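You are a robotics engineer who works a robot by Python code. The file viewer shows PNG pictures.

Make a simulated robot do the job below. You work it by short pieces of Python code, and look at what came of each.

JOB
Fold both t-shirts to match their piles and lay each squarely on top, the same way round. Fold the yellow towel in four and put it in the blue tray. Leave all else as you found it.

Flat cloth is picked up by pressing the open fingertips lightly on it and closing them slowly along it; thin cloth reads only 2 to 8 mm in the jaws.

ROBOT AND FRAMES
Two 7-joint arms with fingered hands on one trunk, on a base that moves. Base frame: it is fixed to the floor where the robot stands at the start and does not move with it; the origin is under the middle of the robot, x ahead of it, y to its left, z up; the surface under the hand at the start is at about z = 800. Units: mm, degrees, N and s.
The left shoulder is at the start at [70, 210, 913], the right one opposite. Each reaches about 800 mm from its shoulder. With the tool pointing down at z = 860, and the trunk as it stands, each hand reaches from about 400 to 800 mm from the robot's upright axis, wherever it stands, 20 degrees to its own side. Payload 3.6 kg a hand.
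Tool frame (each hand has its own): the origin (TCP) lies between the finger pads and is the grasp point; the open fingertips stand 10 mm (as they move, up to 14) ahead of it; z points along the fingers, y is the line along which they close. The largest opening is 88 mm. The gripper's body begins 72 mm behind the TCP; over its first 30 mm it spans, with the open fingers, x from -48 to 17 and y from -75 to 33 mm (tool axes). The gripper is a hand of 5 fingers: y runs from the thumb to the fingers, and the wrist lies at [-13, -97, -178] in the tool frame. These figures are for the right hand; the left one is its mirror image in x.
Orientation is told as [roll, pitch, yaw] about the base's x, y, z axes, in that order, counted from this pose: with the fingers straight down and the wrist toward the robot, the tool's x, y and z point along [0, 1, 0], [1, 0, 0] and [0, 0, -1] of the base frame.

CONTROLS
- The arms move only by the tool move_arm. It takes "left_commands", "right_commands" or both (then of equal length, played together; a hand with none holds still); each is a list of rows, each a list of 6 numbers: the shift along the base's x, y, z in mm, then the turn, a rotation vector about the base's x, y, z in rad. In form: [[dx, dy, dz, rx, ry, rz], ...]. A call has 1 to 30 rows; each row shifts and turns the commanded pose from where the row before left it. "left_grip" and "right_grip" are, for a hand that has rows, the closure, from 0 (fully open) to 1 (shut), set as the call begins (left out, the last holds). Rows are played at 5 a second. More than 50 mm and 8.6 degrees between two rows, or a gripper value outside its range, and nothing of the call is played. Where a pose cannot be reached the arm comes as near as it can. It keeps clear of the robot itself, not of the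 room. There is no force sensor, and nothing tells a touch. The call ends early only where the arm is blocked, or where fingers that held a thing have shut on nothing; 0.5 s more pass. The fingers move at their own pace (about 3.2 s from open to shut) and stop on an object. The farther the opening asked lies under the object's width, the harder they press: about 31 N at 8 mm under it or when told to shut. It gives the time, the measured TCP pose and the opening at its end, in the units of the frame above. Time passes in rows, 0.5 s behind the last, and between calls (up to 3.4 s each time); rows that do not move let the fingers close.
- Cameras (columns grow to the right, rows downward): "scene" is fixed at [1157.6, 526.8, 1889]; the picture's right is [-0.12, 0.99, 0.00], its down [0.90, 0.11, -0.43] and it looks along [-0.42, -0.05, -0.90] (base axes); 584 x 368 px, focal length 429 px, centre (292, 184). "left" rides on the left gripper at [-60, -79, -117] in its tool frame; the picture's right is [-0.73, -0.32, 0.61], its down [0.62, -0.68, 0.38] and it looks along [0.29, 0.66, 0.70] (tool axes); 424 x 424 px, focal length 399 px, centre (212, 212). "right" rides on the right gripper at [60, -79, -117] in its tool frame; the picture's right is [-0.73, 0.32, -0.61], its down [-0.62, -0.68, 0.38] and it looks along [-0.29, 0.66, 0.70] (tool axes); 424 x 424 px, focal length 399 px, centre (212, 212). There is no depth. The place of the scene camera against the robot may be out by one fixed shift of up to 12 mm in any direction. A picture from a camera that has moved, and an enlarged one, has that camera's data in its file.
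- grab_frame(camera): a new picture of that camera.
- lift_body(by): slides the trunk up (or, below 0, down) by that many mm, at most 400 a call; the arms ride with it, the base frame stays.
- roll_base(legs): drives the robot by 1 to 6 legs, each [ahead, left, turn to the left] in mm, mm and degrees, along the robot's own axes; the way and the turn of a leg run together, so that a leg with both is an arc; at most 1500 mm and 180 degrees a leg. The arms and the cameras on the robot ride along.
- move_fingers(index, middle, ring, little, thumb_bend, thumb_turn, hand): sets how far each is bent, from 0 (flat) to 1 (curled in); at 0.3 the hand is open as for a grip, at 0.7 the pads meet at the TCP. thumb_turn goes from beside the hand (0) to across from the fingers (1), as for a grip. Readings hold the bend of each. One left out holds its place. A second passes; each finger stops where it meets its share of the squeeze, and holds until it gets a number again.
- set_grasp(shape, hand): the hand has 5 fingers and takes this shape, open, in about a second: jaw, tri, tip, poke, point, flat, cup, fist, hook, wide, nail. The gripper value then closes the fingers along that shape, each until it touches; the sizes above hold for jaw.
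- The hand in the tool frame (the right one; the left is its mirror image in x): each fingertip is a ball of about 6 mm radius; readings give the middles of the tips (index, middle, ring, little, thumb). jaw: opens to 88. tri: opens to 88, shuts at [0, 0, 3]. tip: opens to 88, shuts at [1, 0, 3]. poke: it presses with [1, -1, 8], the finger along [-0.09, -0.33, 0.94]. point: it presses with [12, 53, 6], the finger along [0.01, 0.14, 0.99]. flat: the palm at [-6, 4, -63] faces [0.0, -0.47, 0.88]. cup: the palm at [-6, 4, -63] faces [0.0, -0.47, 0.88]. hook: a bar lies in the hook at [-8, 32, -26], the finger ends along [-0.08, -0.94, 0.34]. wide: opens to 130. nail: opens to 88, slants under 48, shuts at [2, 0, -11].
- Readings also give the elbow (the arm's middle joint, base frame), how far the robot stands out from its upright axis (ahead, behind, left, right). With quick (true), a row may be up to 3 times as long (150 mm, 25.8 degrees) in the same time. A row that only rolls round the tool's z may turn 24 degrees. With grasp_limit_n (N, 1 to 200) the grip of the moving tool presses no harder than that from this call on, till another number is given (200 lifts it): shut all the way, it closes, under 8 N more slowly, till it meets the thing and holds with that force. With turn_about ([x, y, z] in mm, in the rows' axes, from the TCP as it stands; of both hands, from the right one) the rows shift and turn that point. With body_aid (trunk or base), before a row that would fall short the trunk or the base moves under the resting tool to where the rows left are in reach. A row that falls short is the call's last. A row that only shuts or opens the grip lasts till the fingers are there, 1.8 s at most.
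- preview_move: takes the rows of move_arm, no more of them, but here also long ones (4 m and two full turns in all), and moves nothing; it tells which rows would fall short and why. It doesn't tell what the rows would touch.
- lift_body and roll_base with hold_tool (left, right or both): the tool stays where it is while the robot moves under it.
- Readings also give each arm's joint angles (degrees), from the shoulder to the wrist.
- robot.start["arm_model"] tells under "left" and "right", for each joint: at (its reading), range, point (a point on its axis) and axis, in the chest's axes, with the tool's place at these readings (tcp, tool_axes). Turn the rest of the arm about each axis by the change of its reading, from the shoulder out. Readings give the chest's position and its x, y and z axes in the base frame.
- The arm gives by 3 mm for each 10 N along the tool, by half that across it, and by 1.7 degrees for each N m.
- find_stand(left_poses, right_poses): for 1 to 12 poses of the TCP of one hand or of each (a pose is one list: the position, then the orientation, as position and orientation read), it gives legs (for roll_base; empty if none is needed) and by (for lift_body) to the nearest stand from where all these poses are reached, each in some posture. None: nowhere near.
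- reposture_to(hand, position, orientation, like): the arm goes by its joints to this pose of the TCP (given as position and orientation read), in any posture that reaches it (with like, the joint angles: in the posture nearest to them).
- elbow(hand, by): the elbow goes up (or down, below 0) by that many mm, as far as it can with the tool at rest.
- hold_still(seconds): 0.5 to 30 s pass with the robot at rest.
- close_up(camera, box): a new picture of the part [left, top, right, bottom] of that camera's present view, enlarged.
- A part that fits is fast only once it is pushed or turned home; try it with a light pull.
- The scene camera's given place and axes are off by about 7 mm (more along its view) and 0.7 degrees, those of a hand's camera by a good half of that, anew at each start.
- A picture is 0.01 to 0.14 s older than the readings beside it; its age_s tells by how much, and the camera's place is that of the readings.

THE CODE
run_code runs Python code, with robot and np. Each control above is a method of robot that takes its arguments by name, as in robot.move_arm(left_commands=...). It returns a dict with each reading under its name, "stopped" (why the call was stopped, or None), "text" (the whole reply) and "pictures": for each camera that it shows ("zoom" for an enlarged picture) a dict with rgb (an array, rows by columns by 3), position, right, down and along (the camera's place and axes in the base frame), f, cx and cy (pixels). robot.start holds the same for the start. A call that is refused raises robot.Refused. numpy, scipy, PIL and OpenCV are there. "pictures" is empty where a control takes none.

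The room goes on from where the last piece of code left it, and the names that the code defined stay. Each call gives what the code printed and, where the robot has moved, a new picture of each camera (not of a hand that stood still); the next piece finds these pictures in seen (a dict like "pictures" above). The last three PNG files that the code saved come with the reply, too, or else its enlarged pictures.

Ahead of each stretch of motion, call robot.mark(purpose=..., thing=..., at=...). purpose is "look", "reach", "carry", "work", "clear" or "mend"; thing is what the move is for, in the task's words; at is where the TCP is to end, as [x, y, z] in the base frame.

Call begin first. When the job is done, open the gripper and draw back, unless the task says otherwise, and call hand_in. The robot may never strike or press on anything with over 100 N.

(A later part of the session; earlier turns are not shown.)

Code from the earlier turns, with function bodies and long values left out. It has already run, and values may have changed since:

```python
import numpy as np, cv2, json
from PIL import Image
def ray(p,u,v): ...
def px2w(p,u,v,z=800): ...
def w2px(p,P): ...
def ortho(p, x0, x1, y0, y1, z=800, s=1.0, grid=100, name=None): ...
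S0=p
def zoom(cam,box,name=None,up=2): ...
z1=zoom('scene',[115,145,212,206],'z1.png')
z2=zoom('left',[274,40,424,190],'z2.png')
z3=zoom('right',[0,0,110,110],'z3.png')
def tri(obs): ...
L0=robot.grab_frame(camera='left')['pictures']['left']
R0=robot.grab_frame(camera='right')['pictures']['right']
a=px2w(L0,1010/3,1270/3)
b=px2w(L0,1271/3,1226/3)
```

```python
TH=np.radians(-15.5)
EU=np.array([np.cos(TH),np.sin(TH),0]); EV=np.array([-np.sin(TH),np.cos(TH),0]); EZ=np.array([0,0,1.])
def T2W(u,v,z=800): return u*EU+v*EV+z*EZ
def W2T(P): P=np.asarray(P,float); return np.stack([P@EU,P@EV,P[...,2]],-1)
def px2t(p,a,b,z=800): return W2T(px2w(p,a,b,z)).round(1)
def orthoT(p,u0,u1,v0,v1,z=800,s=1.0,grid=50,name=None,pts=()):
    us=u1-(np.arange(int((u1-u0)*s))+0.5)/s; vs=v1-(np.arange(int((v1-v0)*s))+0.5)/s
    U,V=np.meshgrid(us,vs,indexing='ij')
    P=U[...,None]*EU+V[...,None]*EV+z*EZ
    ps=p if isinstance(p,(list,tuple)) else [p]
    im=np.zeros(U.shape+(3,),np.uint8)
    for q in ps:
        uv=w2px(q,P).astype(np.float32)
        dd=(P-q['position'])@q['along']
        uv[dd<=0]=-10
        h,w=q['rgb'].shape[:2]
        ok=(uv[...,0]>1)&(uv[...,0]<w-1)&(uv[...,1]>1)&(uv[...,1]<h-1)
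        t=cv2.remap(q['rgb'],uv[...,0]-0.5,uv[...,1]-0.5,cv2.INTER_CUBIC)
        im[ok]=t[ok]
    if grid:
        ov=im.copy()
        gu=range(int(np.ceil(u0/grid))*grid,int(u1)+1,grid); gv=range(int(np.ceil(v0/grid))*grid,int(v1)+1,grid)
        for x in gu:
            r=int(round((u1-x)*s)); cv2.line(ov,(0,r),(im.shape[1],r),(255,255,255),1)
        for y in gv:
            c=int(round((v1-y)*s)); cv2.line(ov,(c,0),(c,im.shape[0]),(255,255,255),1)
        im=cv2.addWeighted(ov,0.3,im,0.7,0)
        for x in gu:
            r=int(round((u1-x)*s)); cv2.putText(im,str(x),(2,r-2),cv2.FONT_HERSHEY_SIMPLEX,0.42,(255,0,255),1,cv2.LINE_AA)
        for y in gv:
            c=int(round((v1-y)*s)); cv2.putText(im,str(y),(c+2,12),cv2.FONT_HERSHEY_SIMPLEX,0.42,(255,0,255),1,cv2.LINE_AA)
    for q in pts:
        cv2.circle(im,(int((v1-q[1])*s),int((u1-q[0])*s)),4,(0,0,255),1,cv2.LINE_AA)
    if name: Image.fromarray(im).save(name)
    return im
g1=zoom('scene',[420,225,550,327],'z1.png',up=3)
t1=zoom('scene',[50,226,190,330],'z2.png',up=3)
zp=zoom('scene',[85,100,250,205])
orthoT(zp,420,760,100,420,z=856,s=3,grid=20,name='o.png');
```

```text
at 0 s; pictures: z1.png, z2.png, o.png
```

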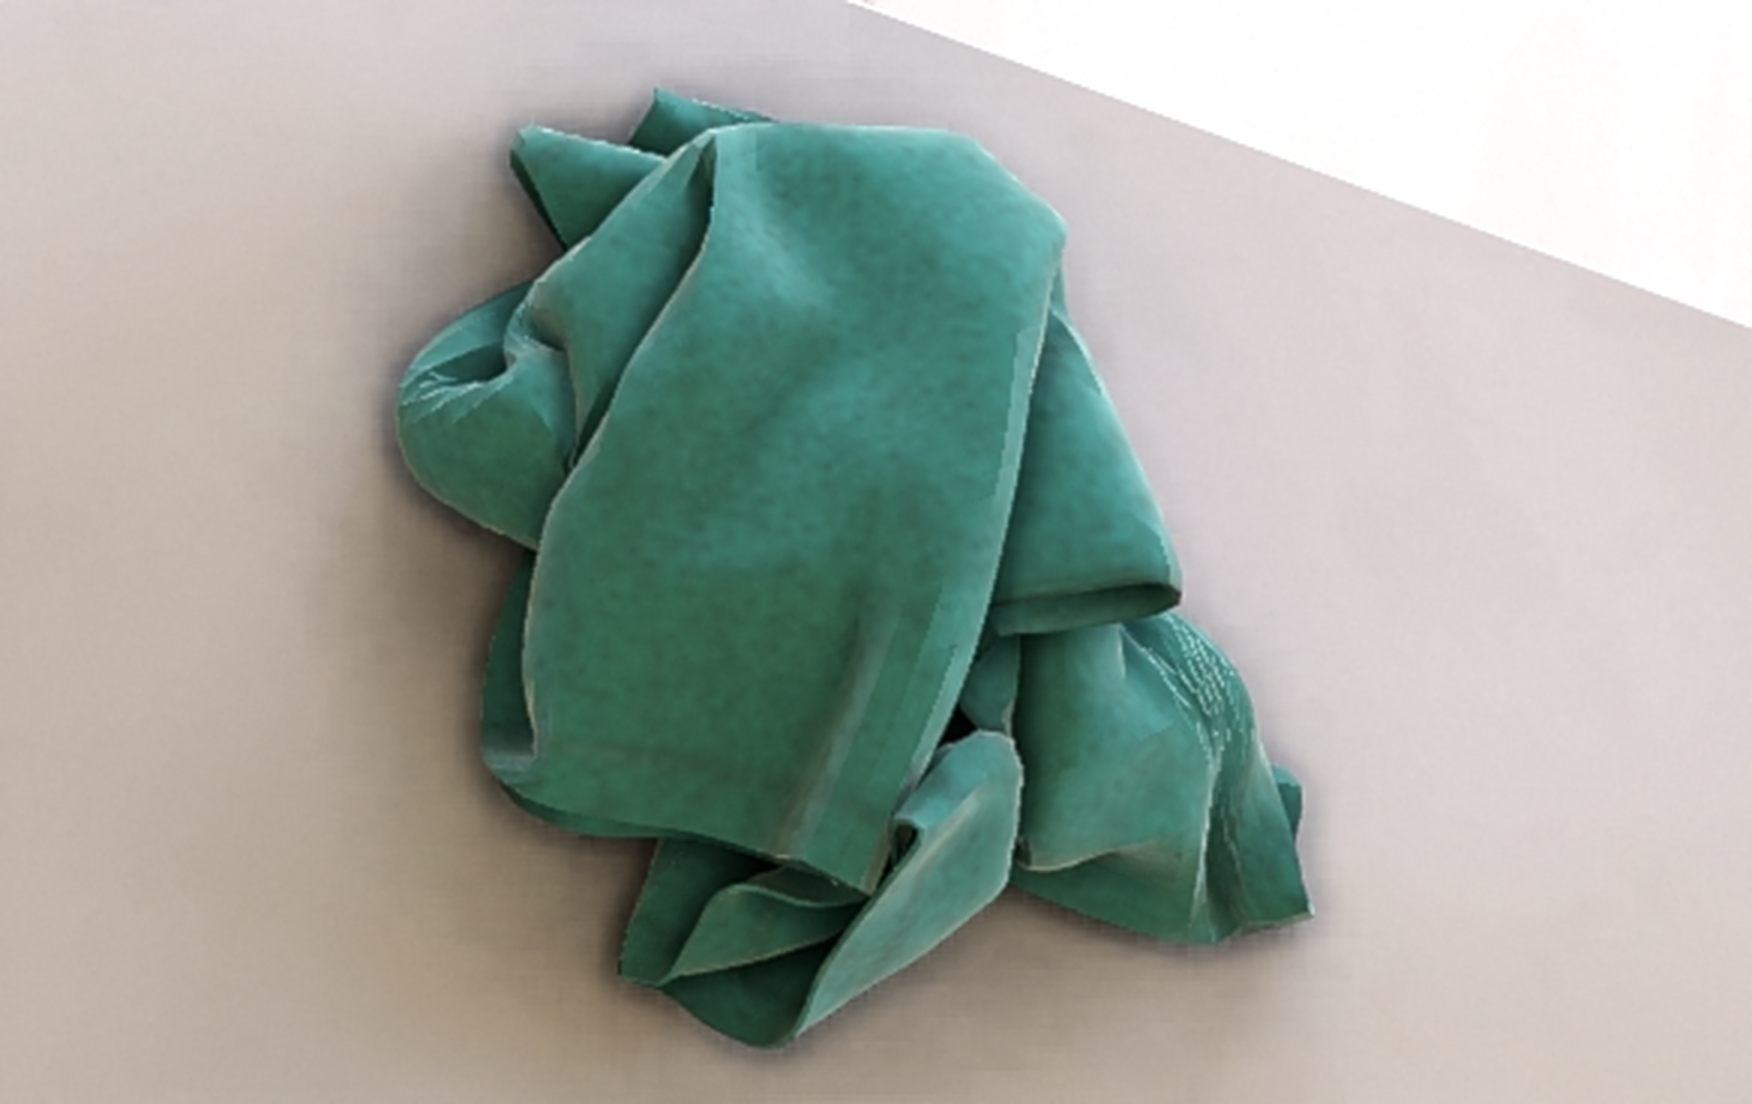

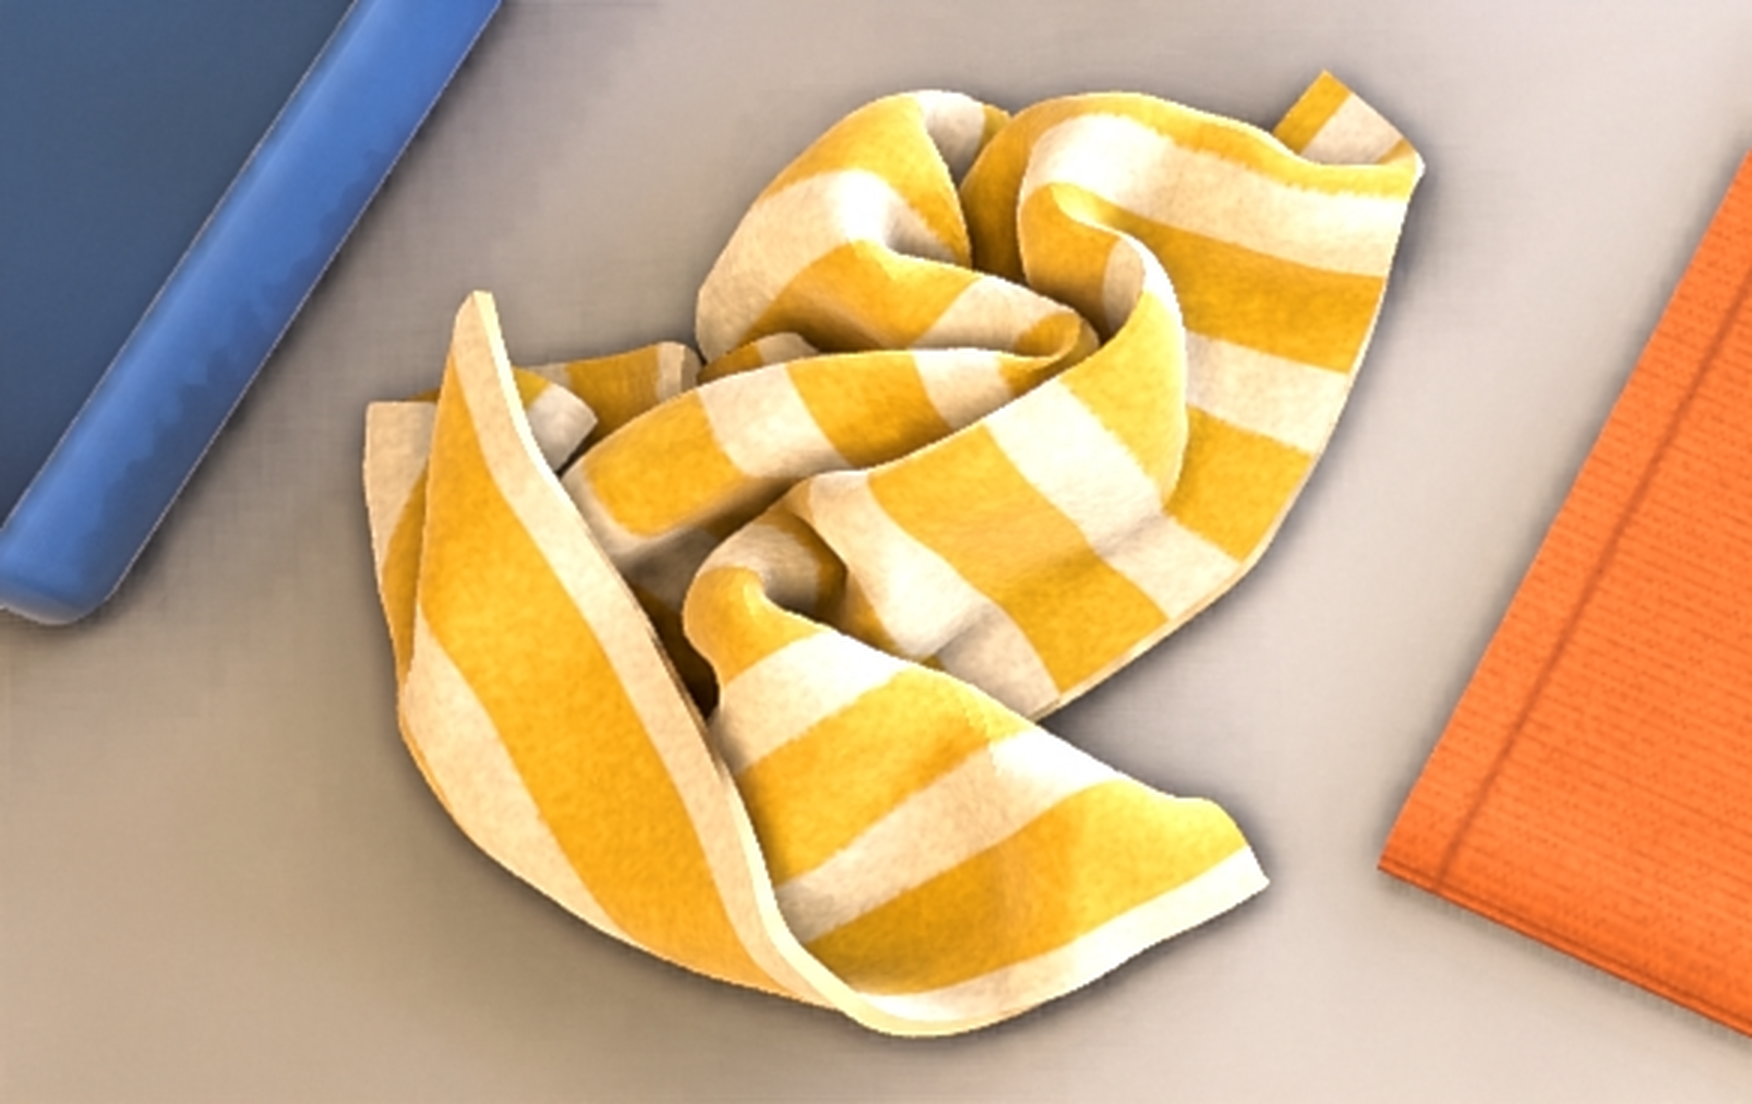

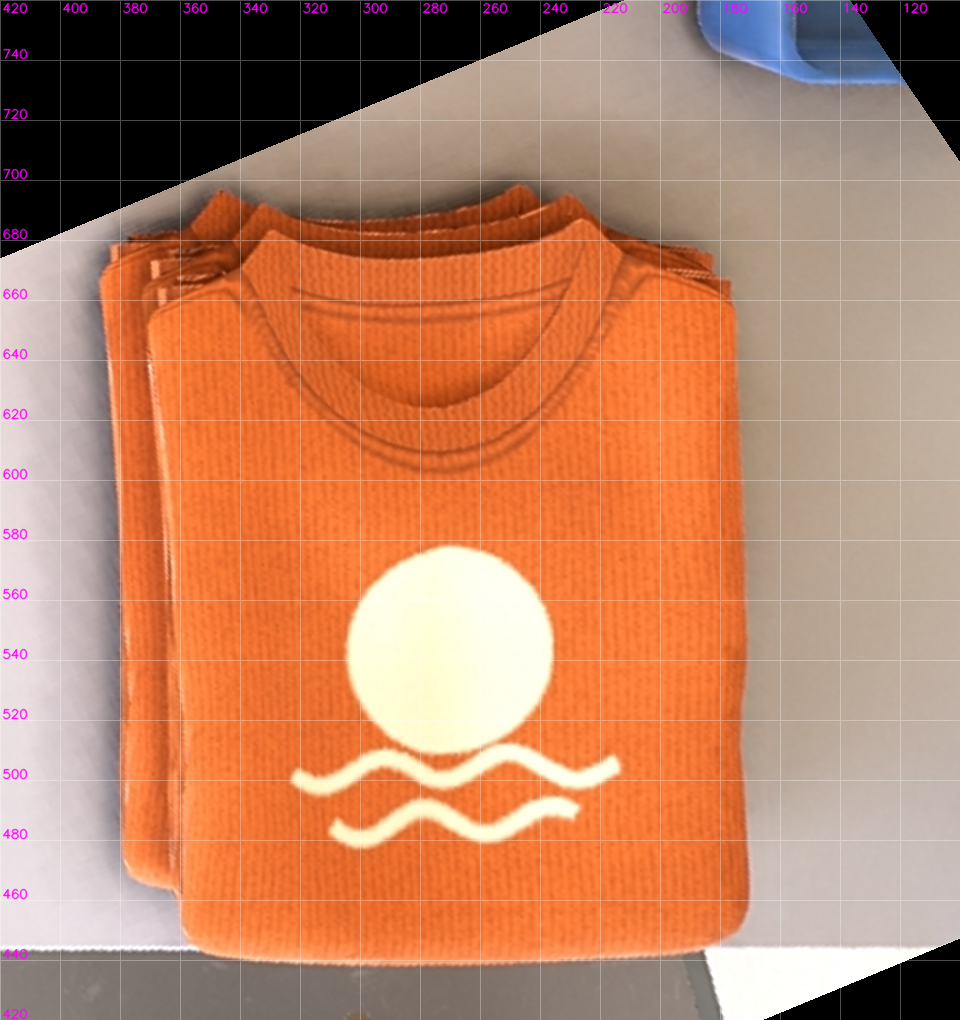

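```python
zs=zoom('scene',[140,170,455,368])
orthoT(zs,430,1060,420,1010,z=803,s=1.8,grid=50,name='o.png');
from scipy.spatial.transform import Rotation as Rot
from scipy.optimize import least_squares
AM=robot.start['arm_model']
def fk(side,q,full=False):
    m=AM[side]; R=np.eye(3); t=np.zeros(3); pts=[]
    for i in range(7):
        a=np.array(m['axis'][i]); a=a/np.linalg.norm(a); pt=np.array(m['point'][i])
        pts.append(R@pt+t)
        Ri=Rot.from_rotvec(a*np.radians(q[i]-m['at'][i])).as_matrix()
        t=R@(pt-Ri@pt)+t; R=R@Ri
    P=R@np.array(m['tcp'])+t; A=R@np.array(m['tool_axes']).T
    return (P,A,np.array(pts)) if full else (P,A)
R00=np.array([[0,1,0],[1,0,0],[0,0,-1.]]).T
def rpy2R(o): return Rot.from_euler('xyz',o,degrees=True).as_matrix()@R00
def R2rpy(R): return Rot.from_matrix(R@R00.T).as_euler('xyz',degrees=True)
def ik(side,P,A,q0=None):
    m=AM[side]; lo,hi=np.array(m['range']).T
    q0=np.array(m['at']) if q0 is None else np.array(q0)
    q0=np.clip(q0,lo+2.1,hi-2.1)
    def f(q):
        p,a=fk(side,q)
        return np.r_[p-P,200*Rot.from_matrix(a@A.T).as_rotvec(),0.003*(q-q0)]
    r=least_squares(f,q0,bounds=(lo+2,hi-2),max_nfev=60)
    return r.x,np.linalg.norm(r.fun[:6])
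for zc in (912,1012,1112,1212):
    print('chest z',zc)
    for y in (-100,0,100,200,300,400,500):
        ok=[]; q=None
        for x in range(250,900,25):
            q,e=ik('left',np.array([x,y,810-zc]),R00,q)
            if e<2: ok.append(x)
        print('  y',y,(min(ok),max(ok)) if ok else None)
Image.fromarray(zoom('scene',[120,0,290,150])['rgb']).resize((584*3,368*3),Image.LANCZOS).save('z1.png')
```

```text
chest z 912
  y -100 (250, 675)
  y 0 (300, 725)
  y 100 (400, 750)
  y 200 (425, 750)
  y 300 (400, 675)
  y 400 (300, 700)
  y 500 (250, 675)
chest z 1012
  y -100 (250, 675)
  y 0 (325, 725)
  y 100 (400, 750)
  y 200 (425, 750)
  y 300 (400, 750)
  y 400 (325, 650)
  y 500 (250, 675)
chest z 1112
  y -100 (300, 650)
  y 0 (250, 700)
  y 100 (375, 725)
  y 200 (400, 750)
  y 300 (375, 725)
  y 400 (250, 700)
  y 500 (250, 650)
chest z 1212
  y -100 (325, 625)
  y 0 (300, 675)
  y 100 (350, 700)
  y 200 (275, 700)
  y 300 (250, 700)
  y 400 (250, 675)
  y 500 (250, 625)
at 0 s; pictures: o.png, z1.png
```

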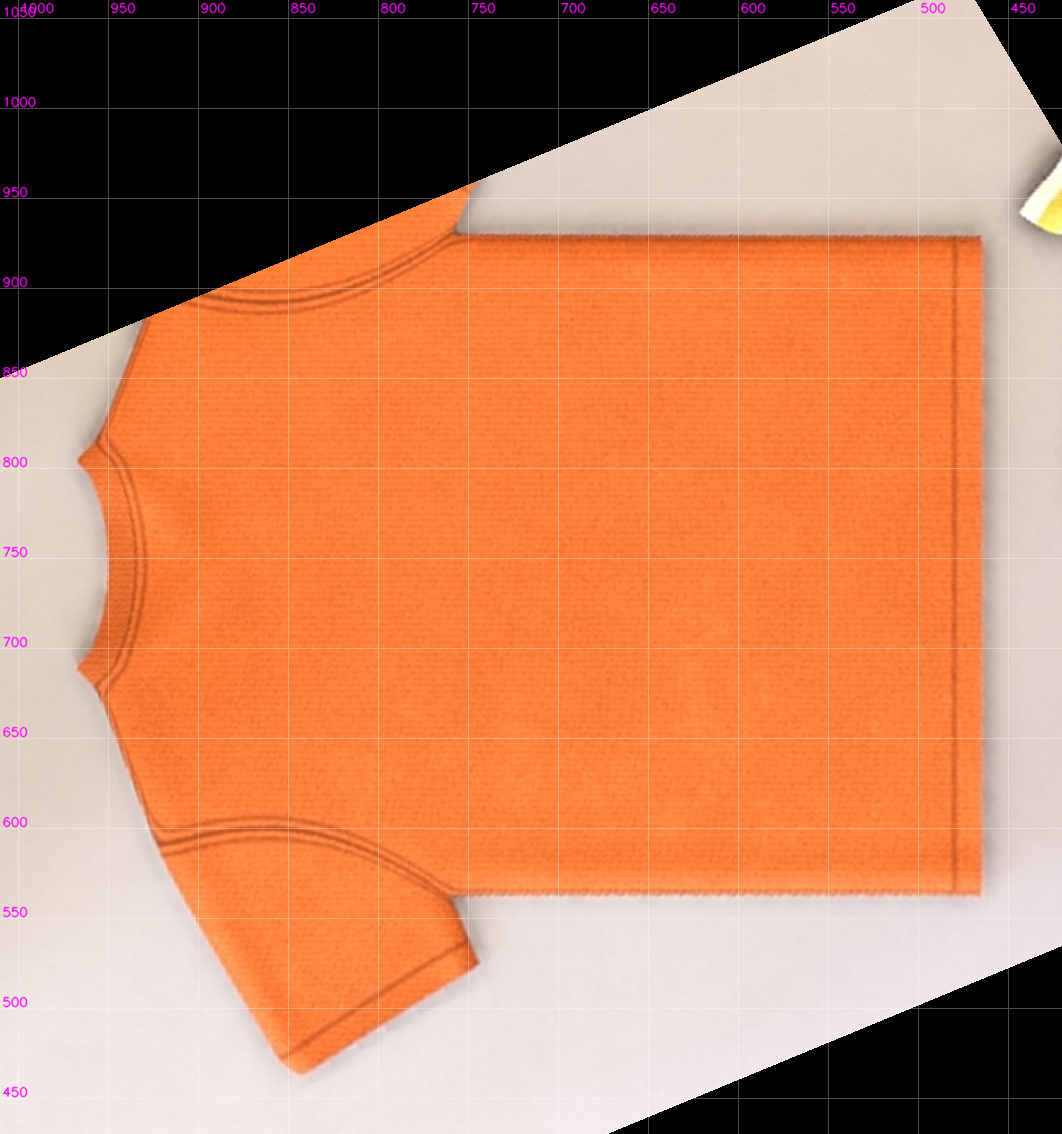

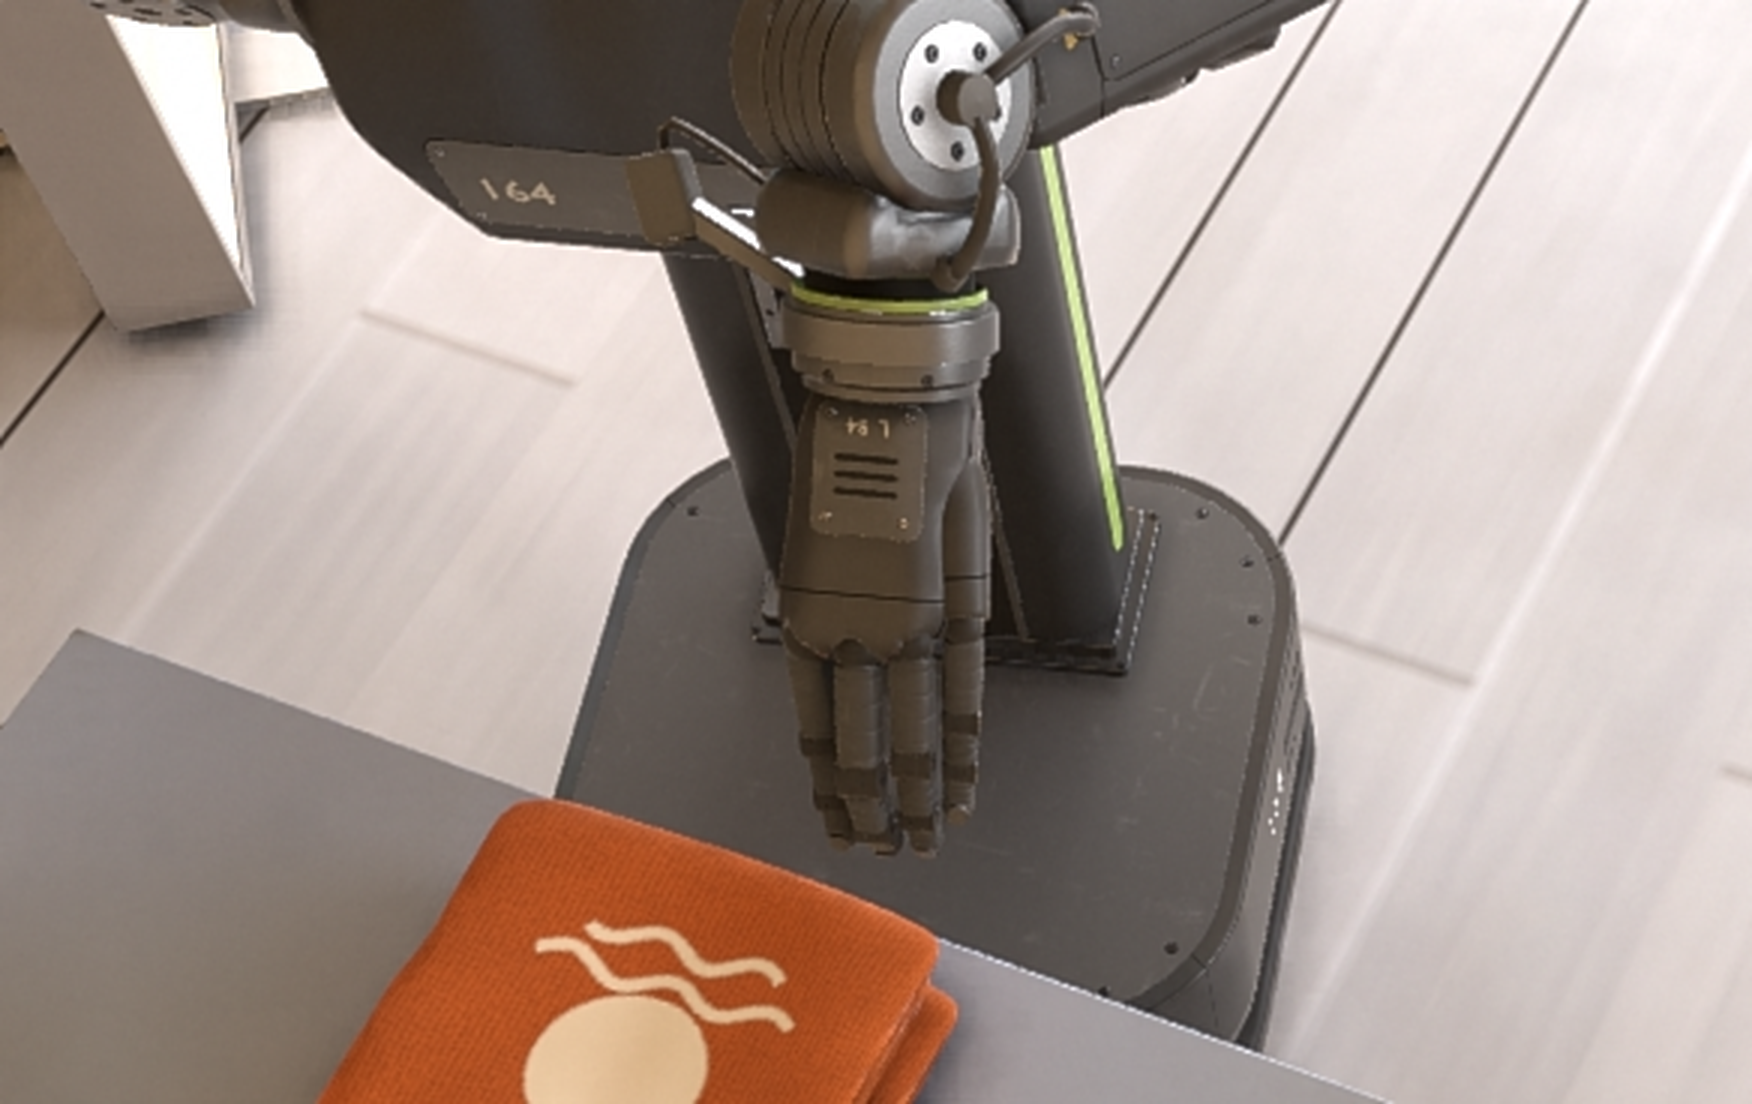

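```python
zr=zoom('scene',[120,0,290,150])
for z in (200,250,300,350):
    print(z,[px2w(zr,a/3,b/3,z)[:2].round() for a,b in [(1128,660),(757,630),(1160,515),(1275,700),(600,660),(1130,465),(1150,1005)]])
for z in (700,750,800,850):
    print('chest',z,[px2w(zr,a/3,b/3,z)[:2].round() for a,b in [(487,237),(740,257),(430,143),(350,125)]])
zq=zoom('scene',[60,0,300,100],'z1.png',up=3)
```

```text
200 [array([-110.,  114.]), array([-104., -135.]), array([-232.,  114.]), array([-89., 215.]), array([ -67., -233.]), array([-272.,   86.]), array([151., 173.])]
250 [array([-72., 126.]), array([ -67., -116.]), array([-191.,  126.]), array([-52., 224.]), array([ -31., -210.]), array([-230.,   99.]), array([181., 184.])]
300 [array([-35., 138.]), array([-29., -96.]), array([-150.,  138.]), array([-15., 233.]), array([   5., -188.]), array([-187.,  112.]), array([211., 194.])]
350 [array([  3., 150.]), array([  8., -77.]), array([-108.,  151.]), array([ 21., 243.]), array([  42., -165.]), array([-145.,  125.]), array([241., 205.])]
chest 700 [array([  46., -128.]), array([44.,  1.]), array([ -12., -173.]), array([ -19., -217.])]
chest 750 [array([  93., -101.]), array([91., 23.]), array([  37., -144.]), array([  30., -186.])]
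chest 800 [array([140., -73.]), array([138.,  45.]), array([  86., -115.]), array([  80., -155.])]
chest 850 [array([187., -45.]), array([185.,  67.]), array([135., -85.]), array([ 129., -123.])]
at 0 s; pictures: z1.png
```

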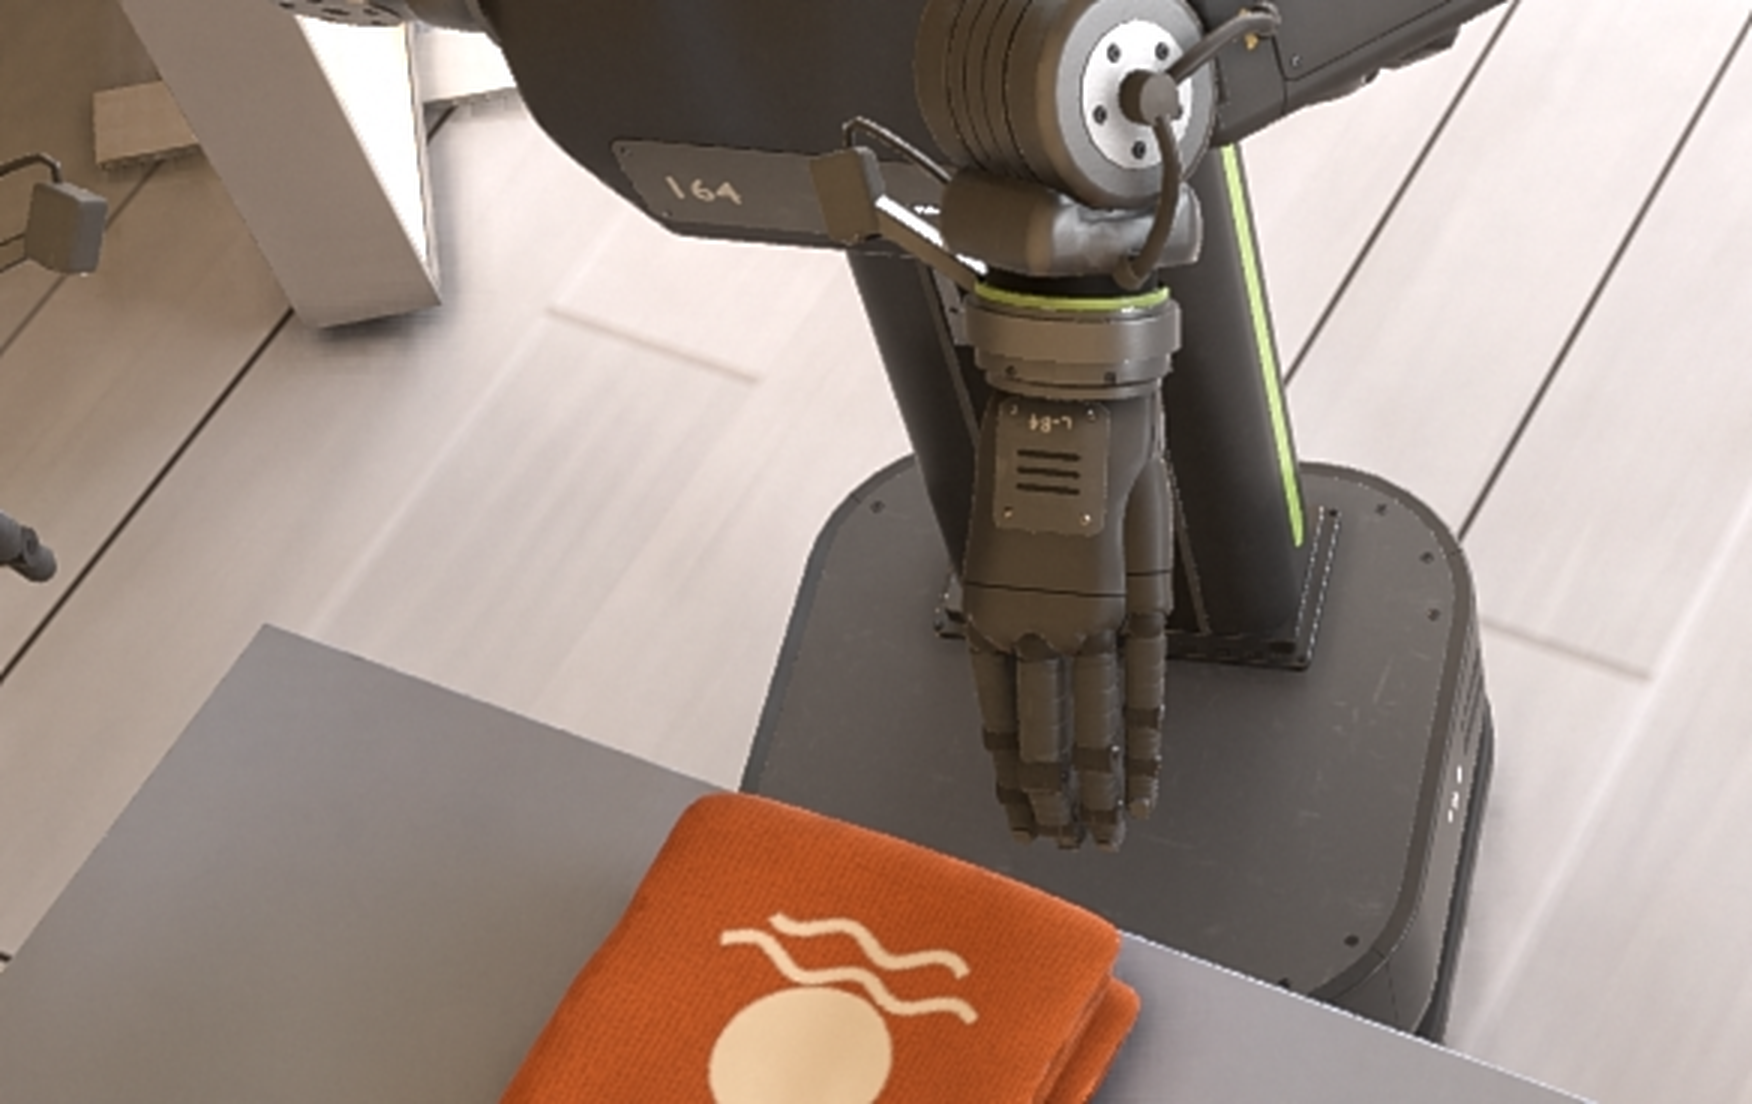

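```python
def fkJ(side,q):
    m=AM[side]; R=np.eye(3); t=np.zeros(3); pts=[]; axs=[]
    for i in range(7):
        a=AX[side][i]; pt=PT[side][i]
        pts.append(R@pt+t); axs.append(R@a)
        th=np.radians(q[i]-m['at'][i]); K=KK[side][i]
        Ri=np.eye(3)+np.sin(th)*K+(1-np.cos(th))*K@K
        t=R@(pt-Ri@pt)+t; R=R@Ri
    P=R@np.array(m['tcp'])+t; A=R@np.array(m['tool_axes']).T
    pts=np.array(pts); axs=np.array(axs)
    J=np.vstack([np.cross(axs,P-pts).T,200*axs.T])
    return P,A,J,pts
AX={s:np.array(AM[s]['axis'])/np.linalg.norm(AM[s]['axis'],axis=1)[:,None] for s in AM}
PT={s:np.array(AM[s]['point']) for s in AM}
KK={s:[np.array([[0,-a[2],a[1]],[a[2],0,-a[0]],[-a[1],a[0],0]]) for a in AX[s]] for s in AM}
def rv(R):
    return cv2.Rodrigues(R)[0].ravel()
def ik(side,P,A,q0=None,it=60,mar=3):
    lo,hi=np.array(AM[side]['range']).T; lo=lo+mar; hi=hi-mar
    q=np.clip(np.array(AM[side]['at'] if q0 is None else q0,float),lo,hi)
    for k in range(it):
        p,a,J,pts=fkJ(side,q)
        e=np.r_[P-p,200*rv(A@a.T)]
        n=np.linalg.norm(e)
        if n<0.3: break
        if n>80: e=e*80/n
        free=np.ones(7,bool)
        for _ in range(3):
            Jf=J*free
            dq=np.degrees(Jf.T@np.linalg.solve(Jf@Jf.T+100*np.eye(6),e))
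            bad=((q+dq>hi)&(q>=hi-1e-6))|((q+dq<lo)&(q<=lo+1e-6))
            if not bad.any(): break
            free&=~bad
        q=np.clip(q+dq,lo,hi)
    return q,n
def ori(yaw=0,pitch=0,roll=0):
    # pitch>0: fingers lean forward (along the tool's +y); yaw about z
    return Rot.from_euler('z',yaw,degrees=True).as_matrix()@Rot.from_euler('y',-pitch,degrees=True).as_matrix()@Rot.from_euler('x',roll,degrees=True).as_matrix()@R00
for zc in (1010,1060,1110,1160):
  for yaw,pitch in ((0,0),(-30,0),(-60,0),(-90,0),(30,0),(0,30),(0,50),(0,-20)):
    s=''
    for y in (0,100,200,300,400):
        ok=[]
        for rng in (range(550,900,20),range(530,200,-20)):
            q=None
            for x in rng:
                q,e=ik('left',np.array([x,y,812-zc]),ori(yaw,pitch),q)
                if e<2: ok.append(x)
                elif ok: break
        s+=f' y{y}:{(min(ok),max(ok)) if ok else None}'
    print(zc,yaw,pitch,s)
```

```text
1010 0 0  y0:(330, 730) y100:(410, 750) y200:(430, 750) y300:(410, 750) y400:(330, 730)
1010 -30 0  y0:(350, 710) y100:(410, 730) y200:(410, 730) y300:(350, 710) y400:(210, 690)
1010 -60 0  y0:(330, 690) y100:(370, 690) y200:(350, 690) y300:(290, 670) y400:(210, 630)
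1010 -90 0  y0:(290, 630) y100:(310, 650) y200:(310, 630) y300:(230, 590) y400:(410, 510)
1010 30 0  y0:(250, 690) y100:(370, 730) y200:(410, 750) y300:(410, 750) y400:(370, 730)
1010 0 30  y0:(430, 790) y100:(510, 810) y200:(490, 830) y300:(470, 810) y400:(370, 790)
1010 0 50  y0:(650, 810) y100:(450, 830) y200:(470, 830) y300:(450, 830) y400:(210, 770)
1010 0 -20  y0:(270, 650) y100:(350, 690) y200:(350, 690) y300:(330, 690) y400:(250, 650)
1060 0 0  y0:(310, 730) y100:(390, 750) y200:(410, 750) y300:(390, 750) y400:(310, 710)
1060 -30 0  y0:(350, 710) y100:(390, 730) y200:(390, 730) y300:(350, 710) y400:(210, 690)
1060 -60 0  y0:(330, 690) y100:(350, 690) y200:(350, 690) y300:(270, 670) y400:(210, 630)
1060 -90 0  y0:(270, 630) y100:(310, 650) y200:(290, 630) y300:(210, 610) y400:(210, 530)
1060 30 0  y0:(310, 690) y100:(350, 730) y200:(410, 750) y300:(410, 750) y400:(350, 730)
1060 0 30  y0:(510, 790) y100:(530, 810) y200:(450, 810) y300:(430, 810) y400:(290, 790)
1060 0 50  y0:(650, 790) y100:(390, 810) y200:(410, 830) y300:(370, 810) y400:(210, 750)
1060 0 -20  y0:(250, 650) y100:(330, 690) y200:(350, 690) y300:(330, 690) y400:(250, 650)
1110 0 0  y0:(270, 710) y100:(370, 730) y200:(390, 750) y300:(370, 730) y400:(270, 710)
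1110 -30 0  y0:(310, 710) y100:(370, 730) y200:(370, 730) y300:(310, 710) y400:(210, 670)
1110 -60 0  y0:(310, 670) y100:(330, 690) y200:(330, 690) y300:(250, 650) y400:(210, 610)
1110 -90 0  y0:(250, 630) y100:(290, 630) y200:(270, 630) y300:(210, 610) y400:(210, 550)
1110 30 0  y0:(330, 690) y100:(350, 730) y200:(390, 730) y300:(390, 730) y400:(330, 710)
1110 0 30  y0:(550, 770) y100:(530, 790) y200:(410, 810) y300:(370, 790) y400:(210, 770)
1110 0 50  y0:(210, 770) y100:(210, 790) y200:(210, 810) y300:(290, 790) y400:(250, 730)
1110 0 -20  y0:(230, 650) y100:(310, 670) y200:(350, 690) y300:(310, 670) y400:(230, 650)
1160 0 0  y0:(270, 690) y100:(350, 730) y200:(370, 730) y300:(330, 730) y400:(210, 690)
1160 -30 0  y0:(270, 690) y100:(330, 710) y200:(330, 710) y300:(270, 690) y400:(210, 650)
1160 -60 0  y0:(250, 670) y100:(310, 670) y200:(290, 670) y300:(210, 650) y400:(210, 610)
1160 -90 0  y0:(210, 610) y100:(250, 630) y200:(230, 610) y300:(210, 590) y400:(210, 530)
1160 30 0  y0:(350, 670) y100:(350, 710) y200:(410, 730) y300:(350, 730) y400:(270, 710)
1160 0 30  y0:(550, 750) y100:(210, 770) y200:(330, 790) y300:(230, 770) y400:(210, 750)
1160 0 50  y0:(210, 730) y100:(210, 770) y200:(210, 770) y300:(210, 750) y400:(310, 690)
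1160 0 -20  y0:(210, 630) y100:(290, 670) y200:(310, 670) y300:(290, 670) y400:(210, 630)
at 0 s; pictures: none, as the robot has not moved
```

```python
ST=dict(robot.start)
def upd(r):
    for k,v in r.items():
        if k not in('pictures',): ST[k]=v
    if r.get('stopped'): print('STOPPED:',r['stopped'])
    return r
def pose(side): return np.array(ST[side+'_position'],float), rpy2R(ST[side+'_orientation'])
RT=Rot.from_euler('z',TH).as_matrix()
def oriT(yaw=0,pitch=0,roll=0): return RT@ori(yaw,pitch,roll)
def baseT():
    x,y,h=ST['robot x, y, heading']; t=W2T([x,y,0]); return np.array([t[0],t[1],h-np.degrees(TH)])
def show():
    for s in('left','right'):
        P,R=pose(s)
        print(s,'T',W2T(P).round(1),'rpyT',R2rpy(RT.T@R).round(1),'open',ST[s+'_opening'],'q',np.round(ST[s+'_joint angles']).astype(int).tolist())
    print('base',baseT().round(1),'chest z',ST['chest position'][2],'t',ST['time_s'])
def leg_to(u,v,h):
    b=baseT(); th=np.radians(h-b[2]); a=np.radians(b[2])
    d=np.array([u-b[0],v-b[1]]); d=np.array([[np.cos(a),np.sin(a)],[-np.sin(a),np.cos(a)]])@d
    if abs(th)>1e-4:
        V=np.array([[np.sin(th),-(1-np.cos(th))],[1-np.cos(th),np.sin(th)]])/th
        d=np.linalg.solve(V,d)
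    return [float(d[0]),float(d[1]),float(np.degrees(th))]
robot.mark(purpose='reach',thing='orange t-shirt',at=T2W(500,845,900).tolist())
upd(robot.lift_body(by=170)); show()
lg=leg_to(85,665,0); print(lg)
r=upd(robot.roll_base(legs=[lg])); show(); print(r['text'])
```

```text
left T [ 458.7  374.  1187.6] rpyT [ 0.1  0.2 15.5] open 87.8 q [152, 42, -128, 88, 110, -71, 37]
right T [ 568.   -15.7 1143.9] rpyT [ 0.   0.1 15.5] open 87.6 q [146, 37, -123, 96, 104, -68, 52]
base [-2.  -1.6 15.8] chest z 1082.7 t 2.5
[178.40533375438048, 650.3734064709531, -15.8]
left T [ 634.   911.6 1188.8] rpyT [0.1 0.2 0. ] open 87.8 q [152, 42, -128, 88, 110, -72, 37]
right T [ 634.5  506.8 1144.8] rpyT [ 0.   0.1 -0.1] open 87.6 q [146, 37, -123, 96, 104, -68, 51]
base [ 9.140e+01  6.705e+02 -1.000e-01] chest z 1082.6 t 6.5
time_s: 6.5
left_position: [854.5, 709.0, 1188.8]
left_orientation: [0.1, 0.2, -15.5]
left_opening: 87.8
left_shape: jaw
left_bend: [0.3, 0.3, 0.3, 0.3, 0.3, 0.97]
left_fingertips: [[-5.2, 49.3, 2.3], [9.3, 50.0, 2.7], [23.2, 50.3, -0.7], [35.6, 47.6, -15.8], [-0.3, -49.8, 0.7]]
left_joint angles: [151.9, 41.5, -127.5, 88.1, 110.1, -71.5, 37.2]
left_elbow: [569.0, 955.0, 1291.0]
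right_position: [746.9, 318.8, 1144.8]
right_orientation: [0.0, 0.1, -15.6]
right_opening: 87.6
right_shape: jaw
right_bend: [0.3, 0.3, 0.3, 0.3, 0.3, 0.97]
right_fingertips: [[4.6, 48.0, 2.1], [-9.3, 50.1, 3.5], [-22.9, 50.3, 0.3], [-35.7, 48.1, -16.8], [-0.5, -50.0, 1.1]]
right_joint angles: [145.9, 37.1, -122.7, 95.5, 103.9, -68.4, 51.4]
right_elbow: [389.0, 204.0, 1289.0]
trunk travel left (down, up): [-618.0, 322.0]
robot x, y, heading: [267.3, 621.7, -15.6]
stands out: [610.0, 270.0, 470.0, 460.0]
chest position: [271.7, 625.4, 1082.6]
chest axes: [[0.9633, -0.2685, -0.0022], [0.2685, 0.9633, 0.0009], [0.0019, -0.0015, 1.0]]
at 6 s; pictures: scene, right, left
```

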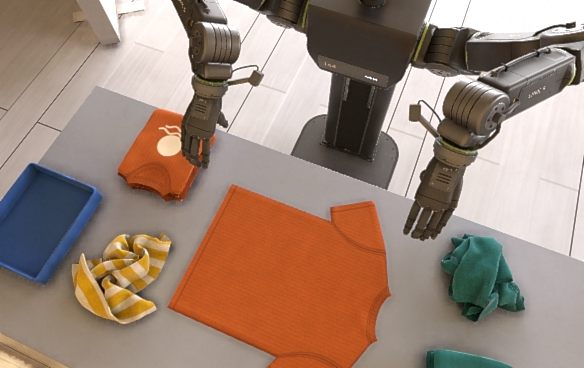

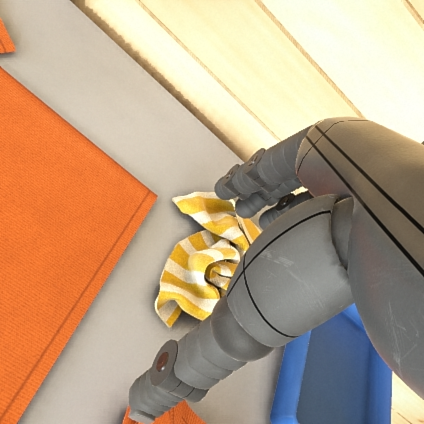

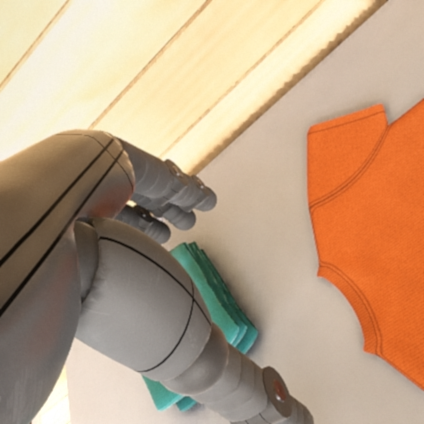

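```python
np.set_printoptions(suppress=True,linewidth=150)
L1=seen['left']; R1=seen['right']; S1=seen['scene']
a=orthoT(L1,500,1200,600,1500,z=803,s=1.3,grid=50,name='l.png')
b=orthoT(R1,450,1200,0,800,z=803,s=1.3,grid=50,name='r.png')
def tips(side):
    P,R=pose(side); return P+np.array(ST[side+'_fingertips'])@R.T
def zoom_marks(cam,box,pts,name,up=2):
    z=zoom(cam,box); im=cv2.resize(z['rgb'],None,fx=up,fy=up,interpolation=cv2.INTER_CUBIC)
    for q in w2px(z,np.array(pts)): cv2.drawMarker(im,(int(q[0]*up),int(q[1]*up)),(0,255,255),cv2.MARKER_CROSS,10,1)
    if name: Image.fromarray(im).save(name)
    return z,im
_,i1=zoom_marks('scene',[370,190,467,251],tips('left'),None)
_,i2=zoom_marks('scene',[160,115,257,176],tips('right'),None)
Image.fromarray(np.vstack([i1,i2])).save('z1.png')
```

```text
at 6 s; pictures: l.png, r.png, z1.png
```

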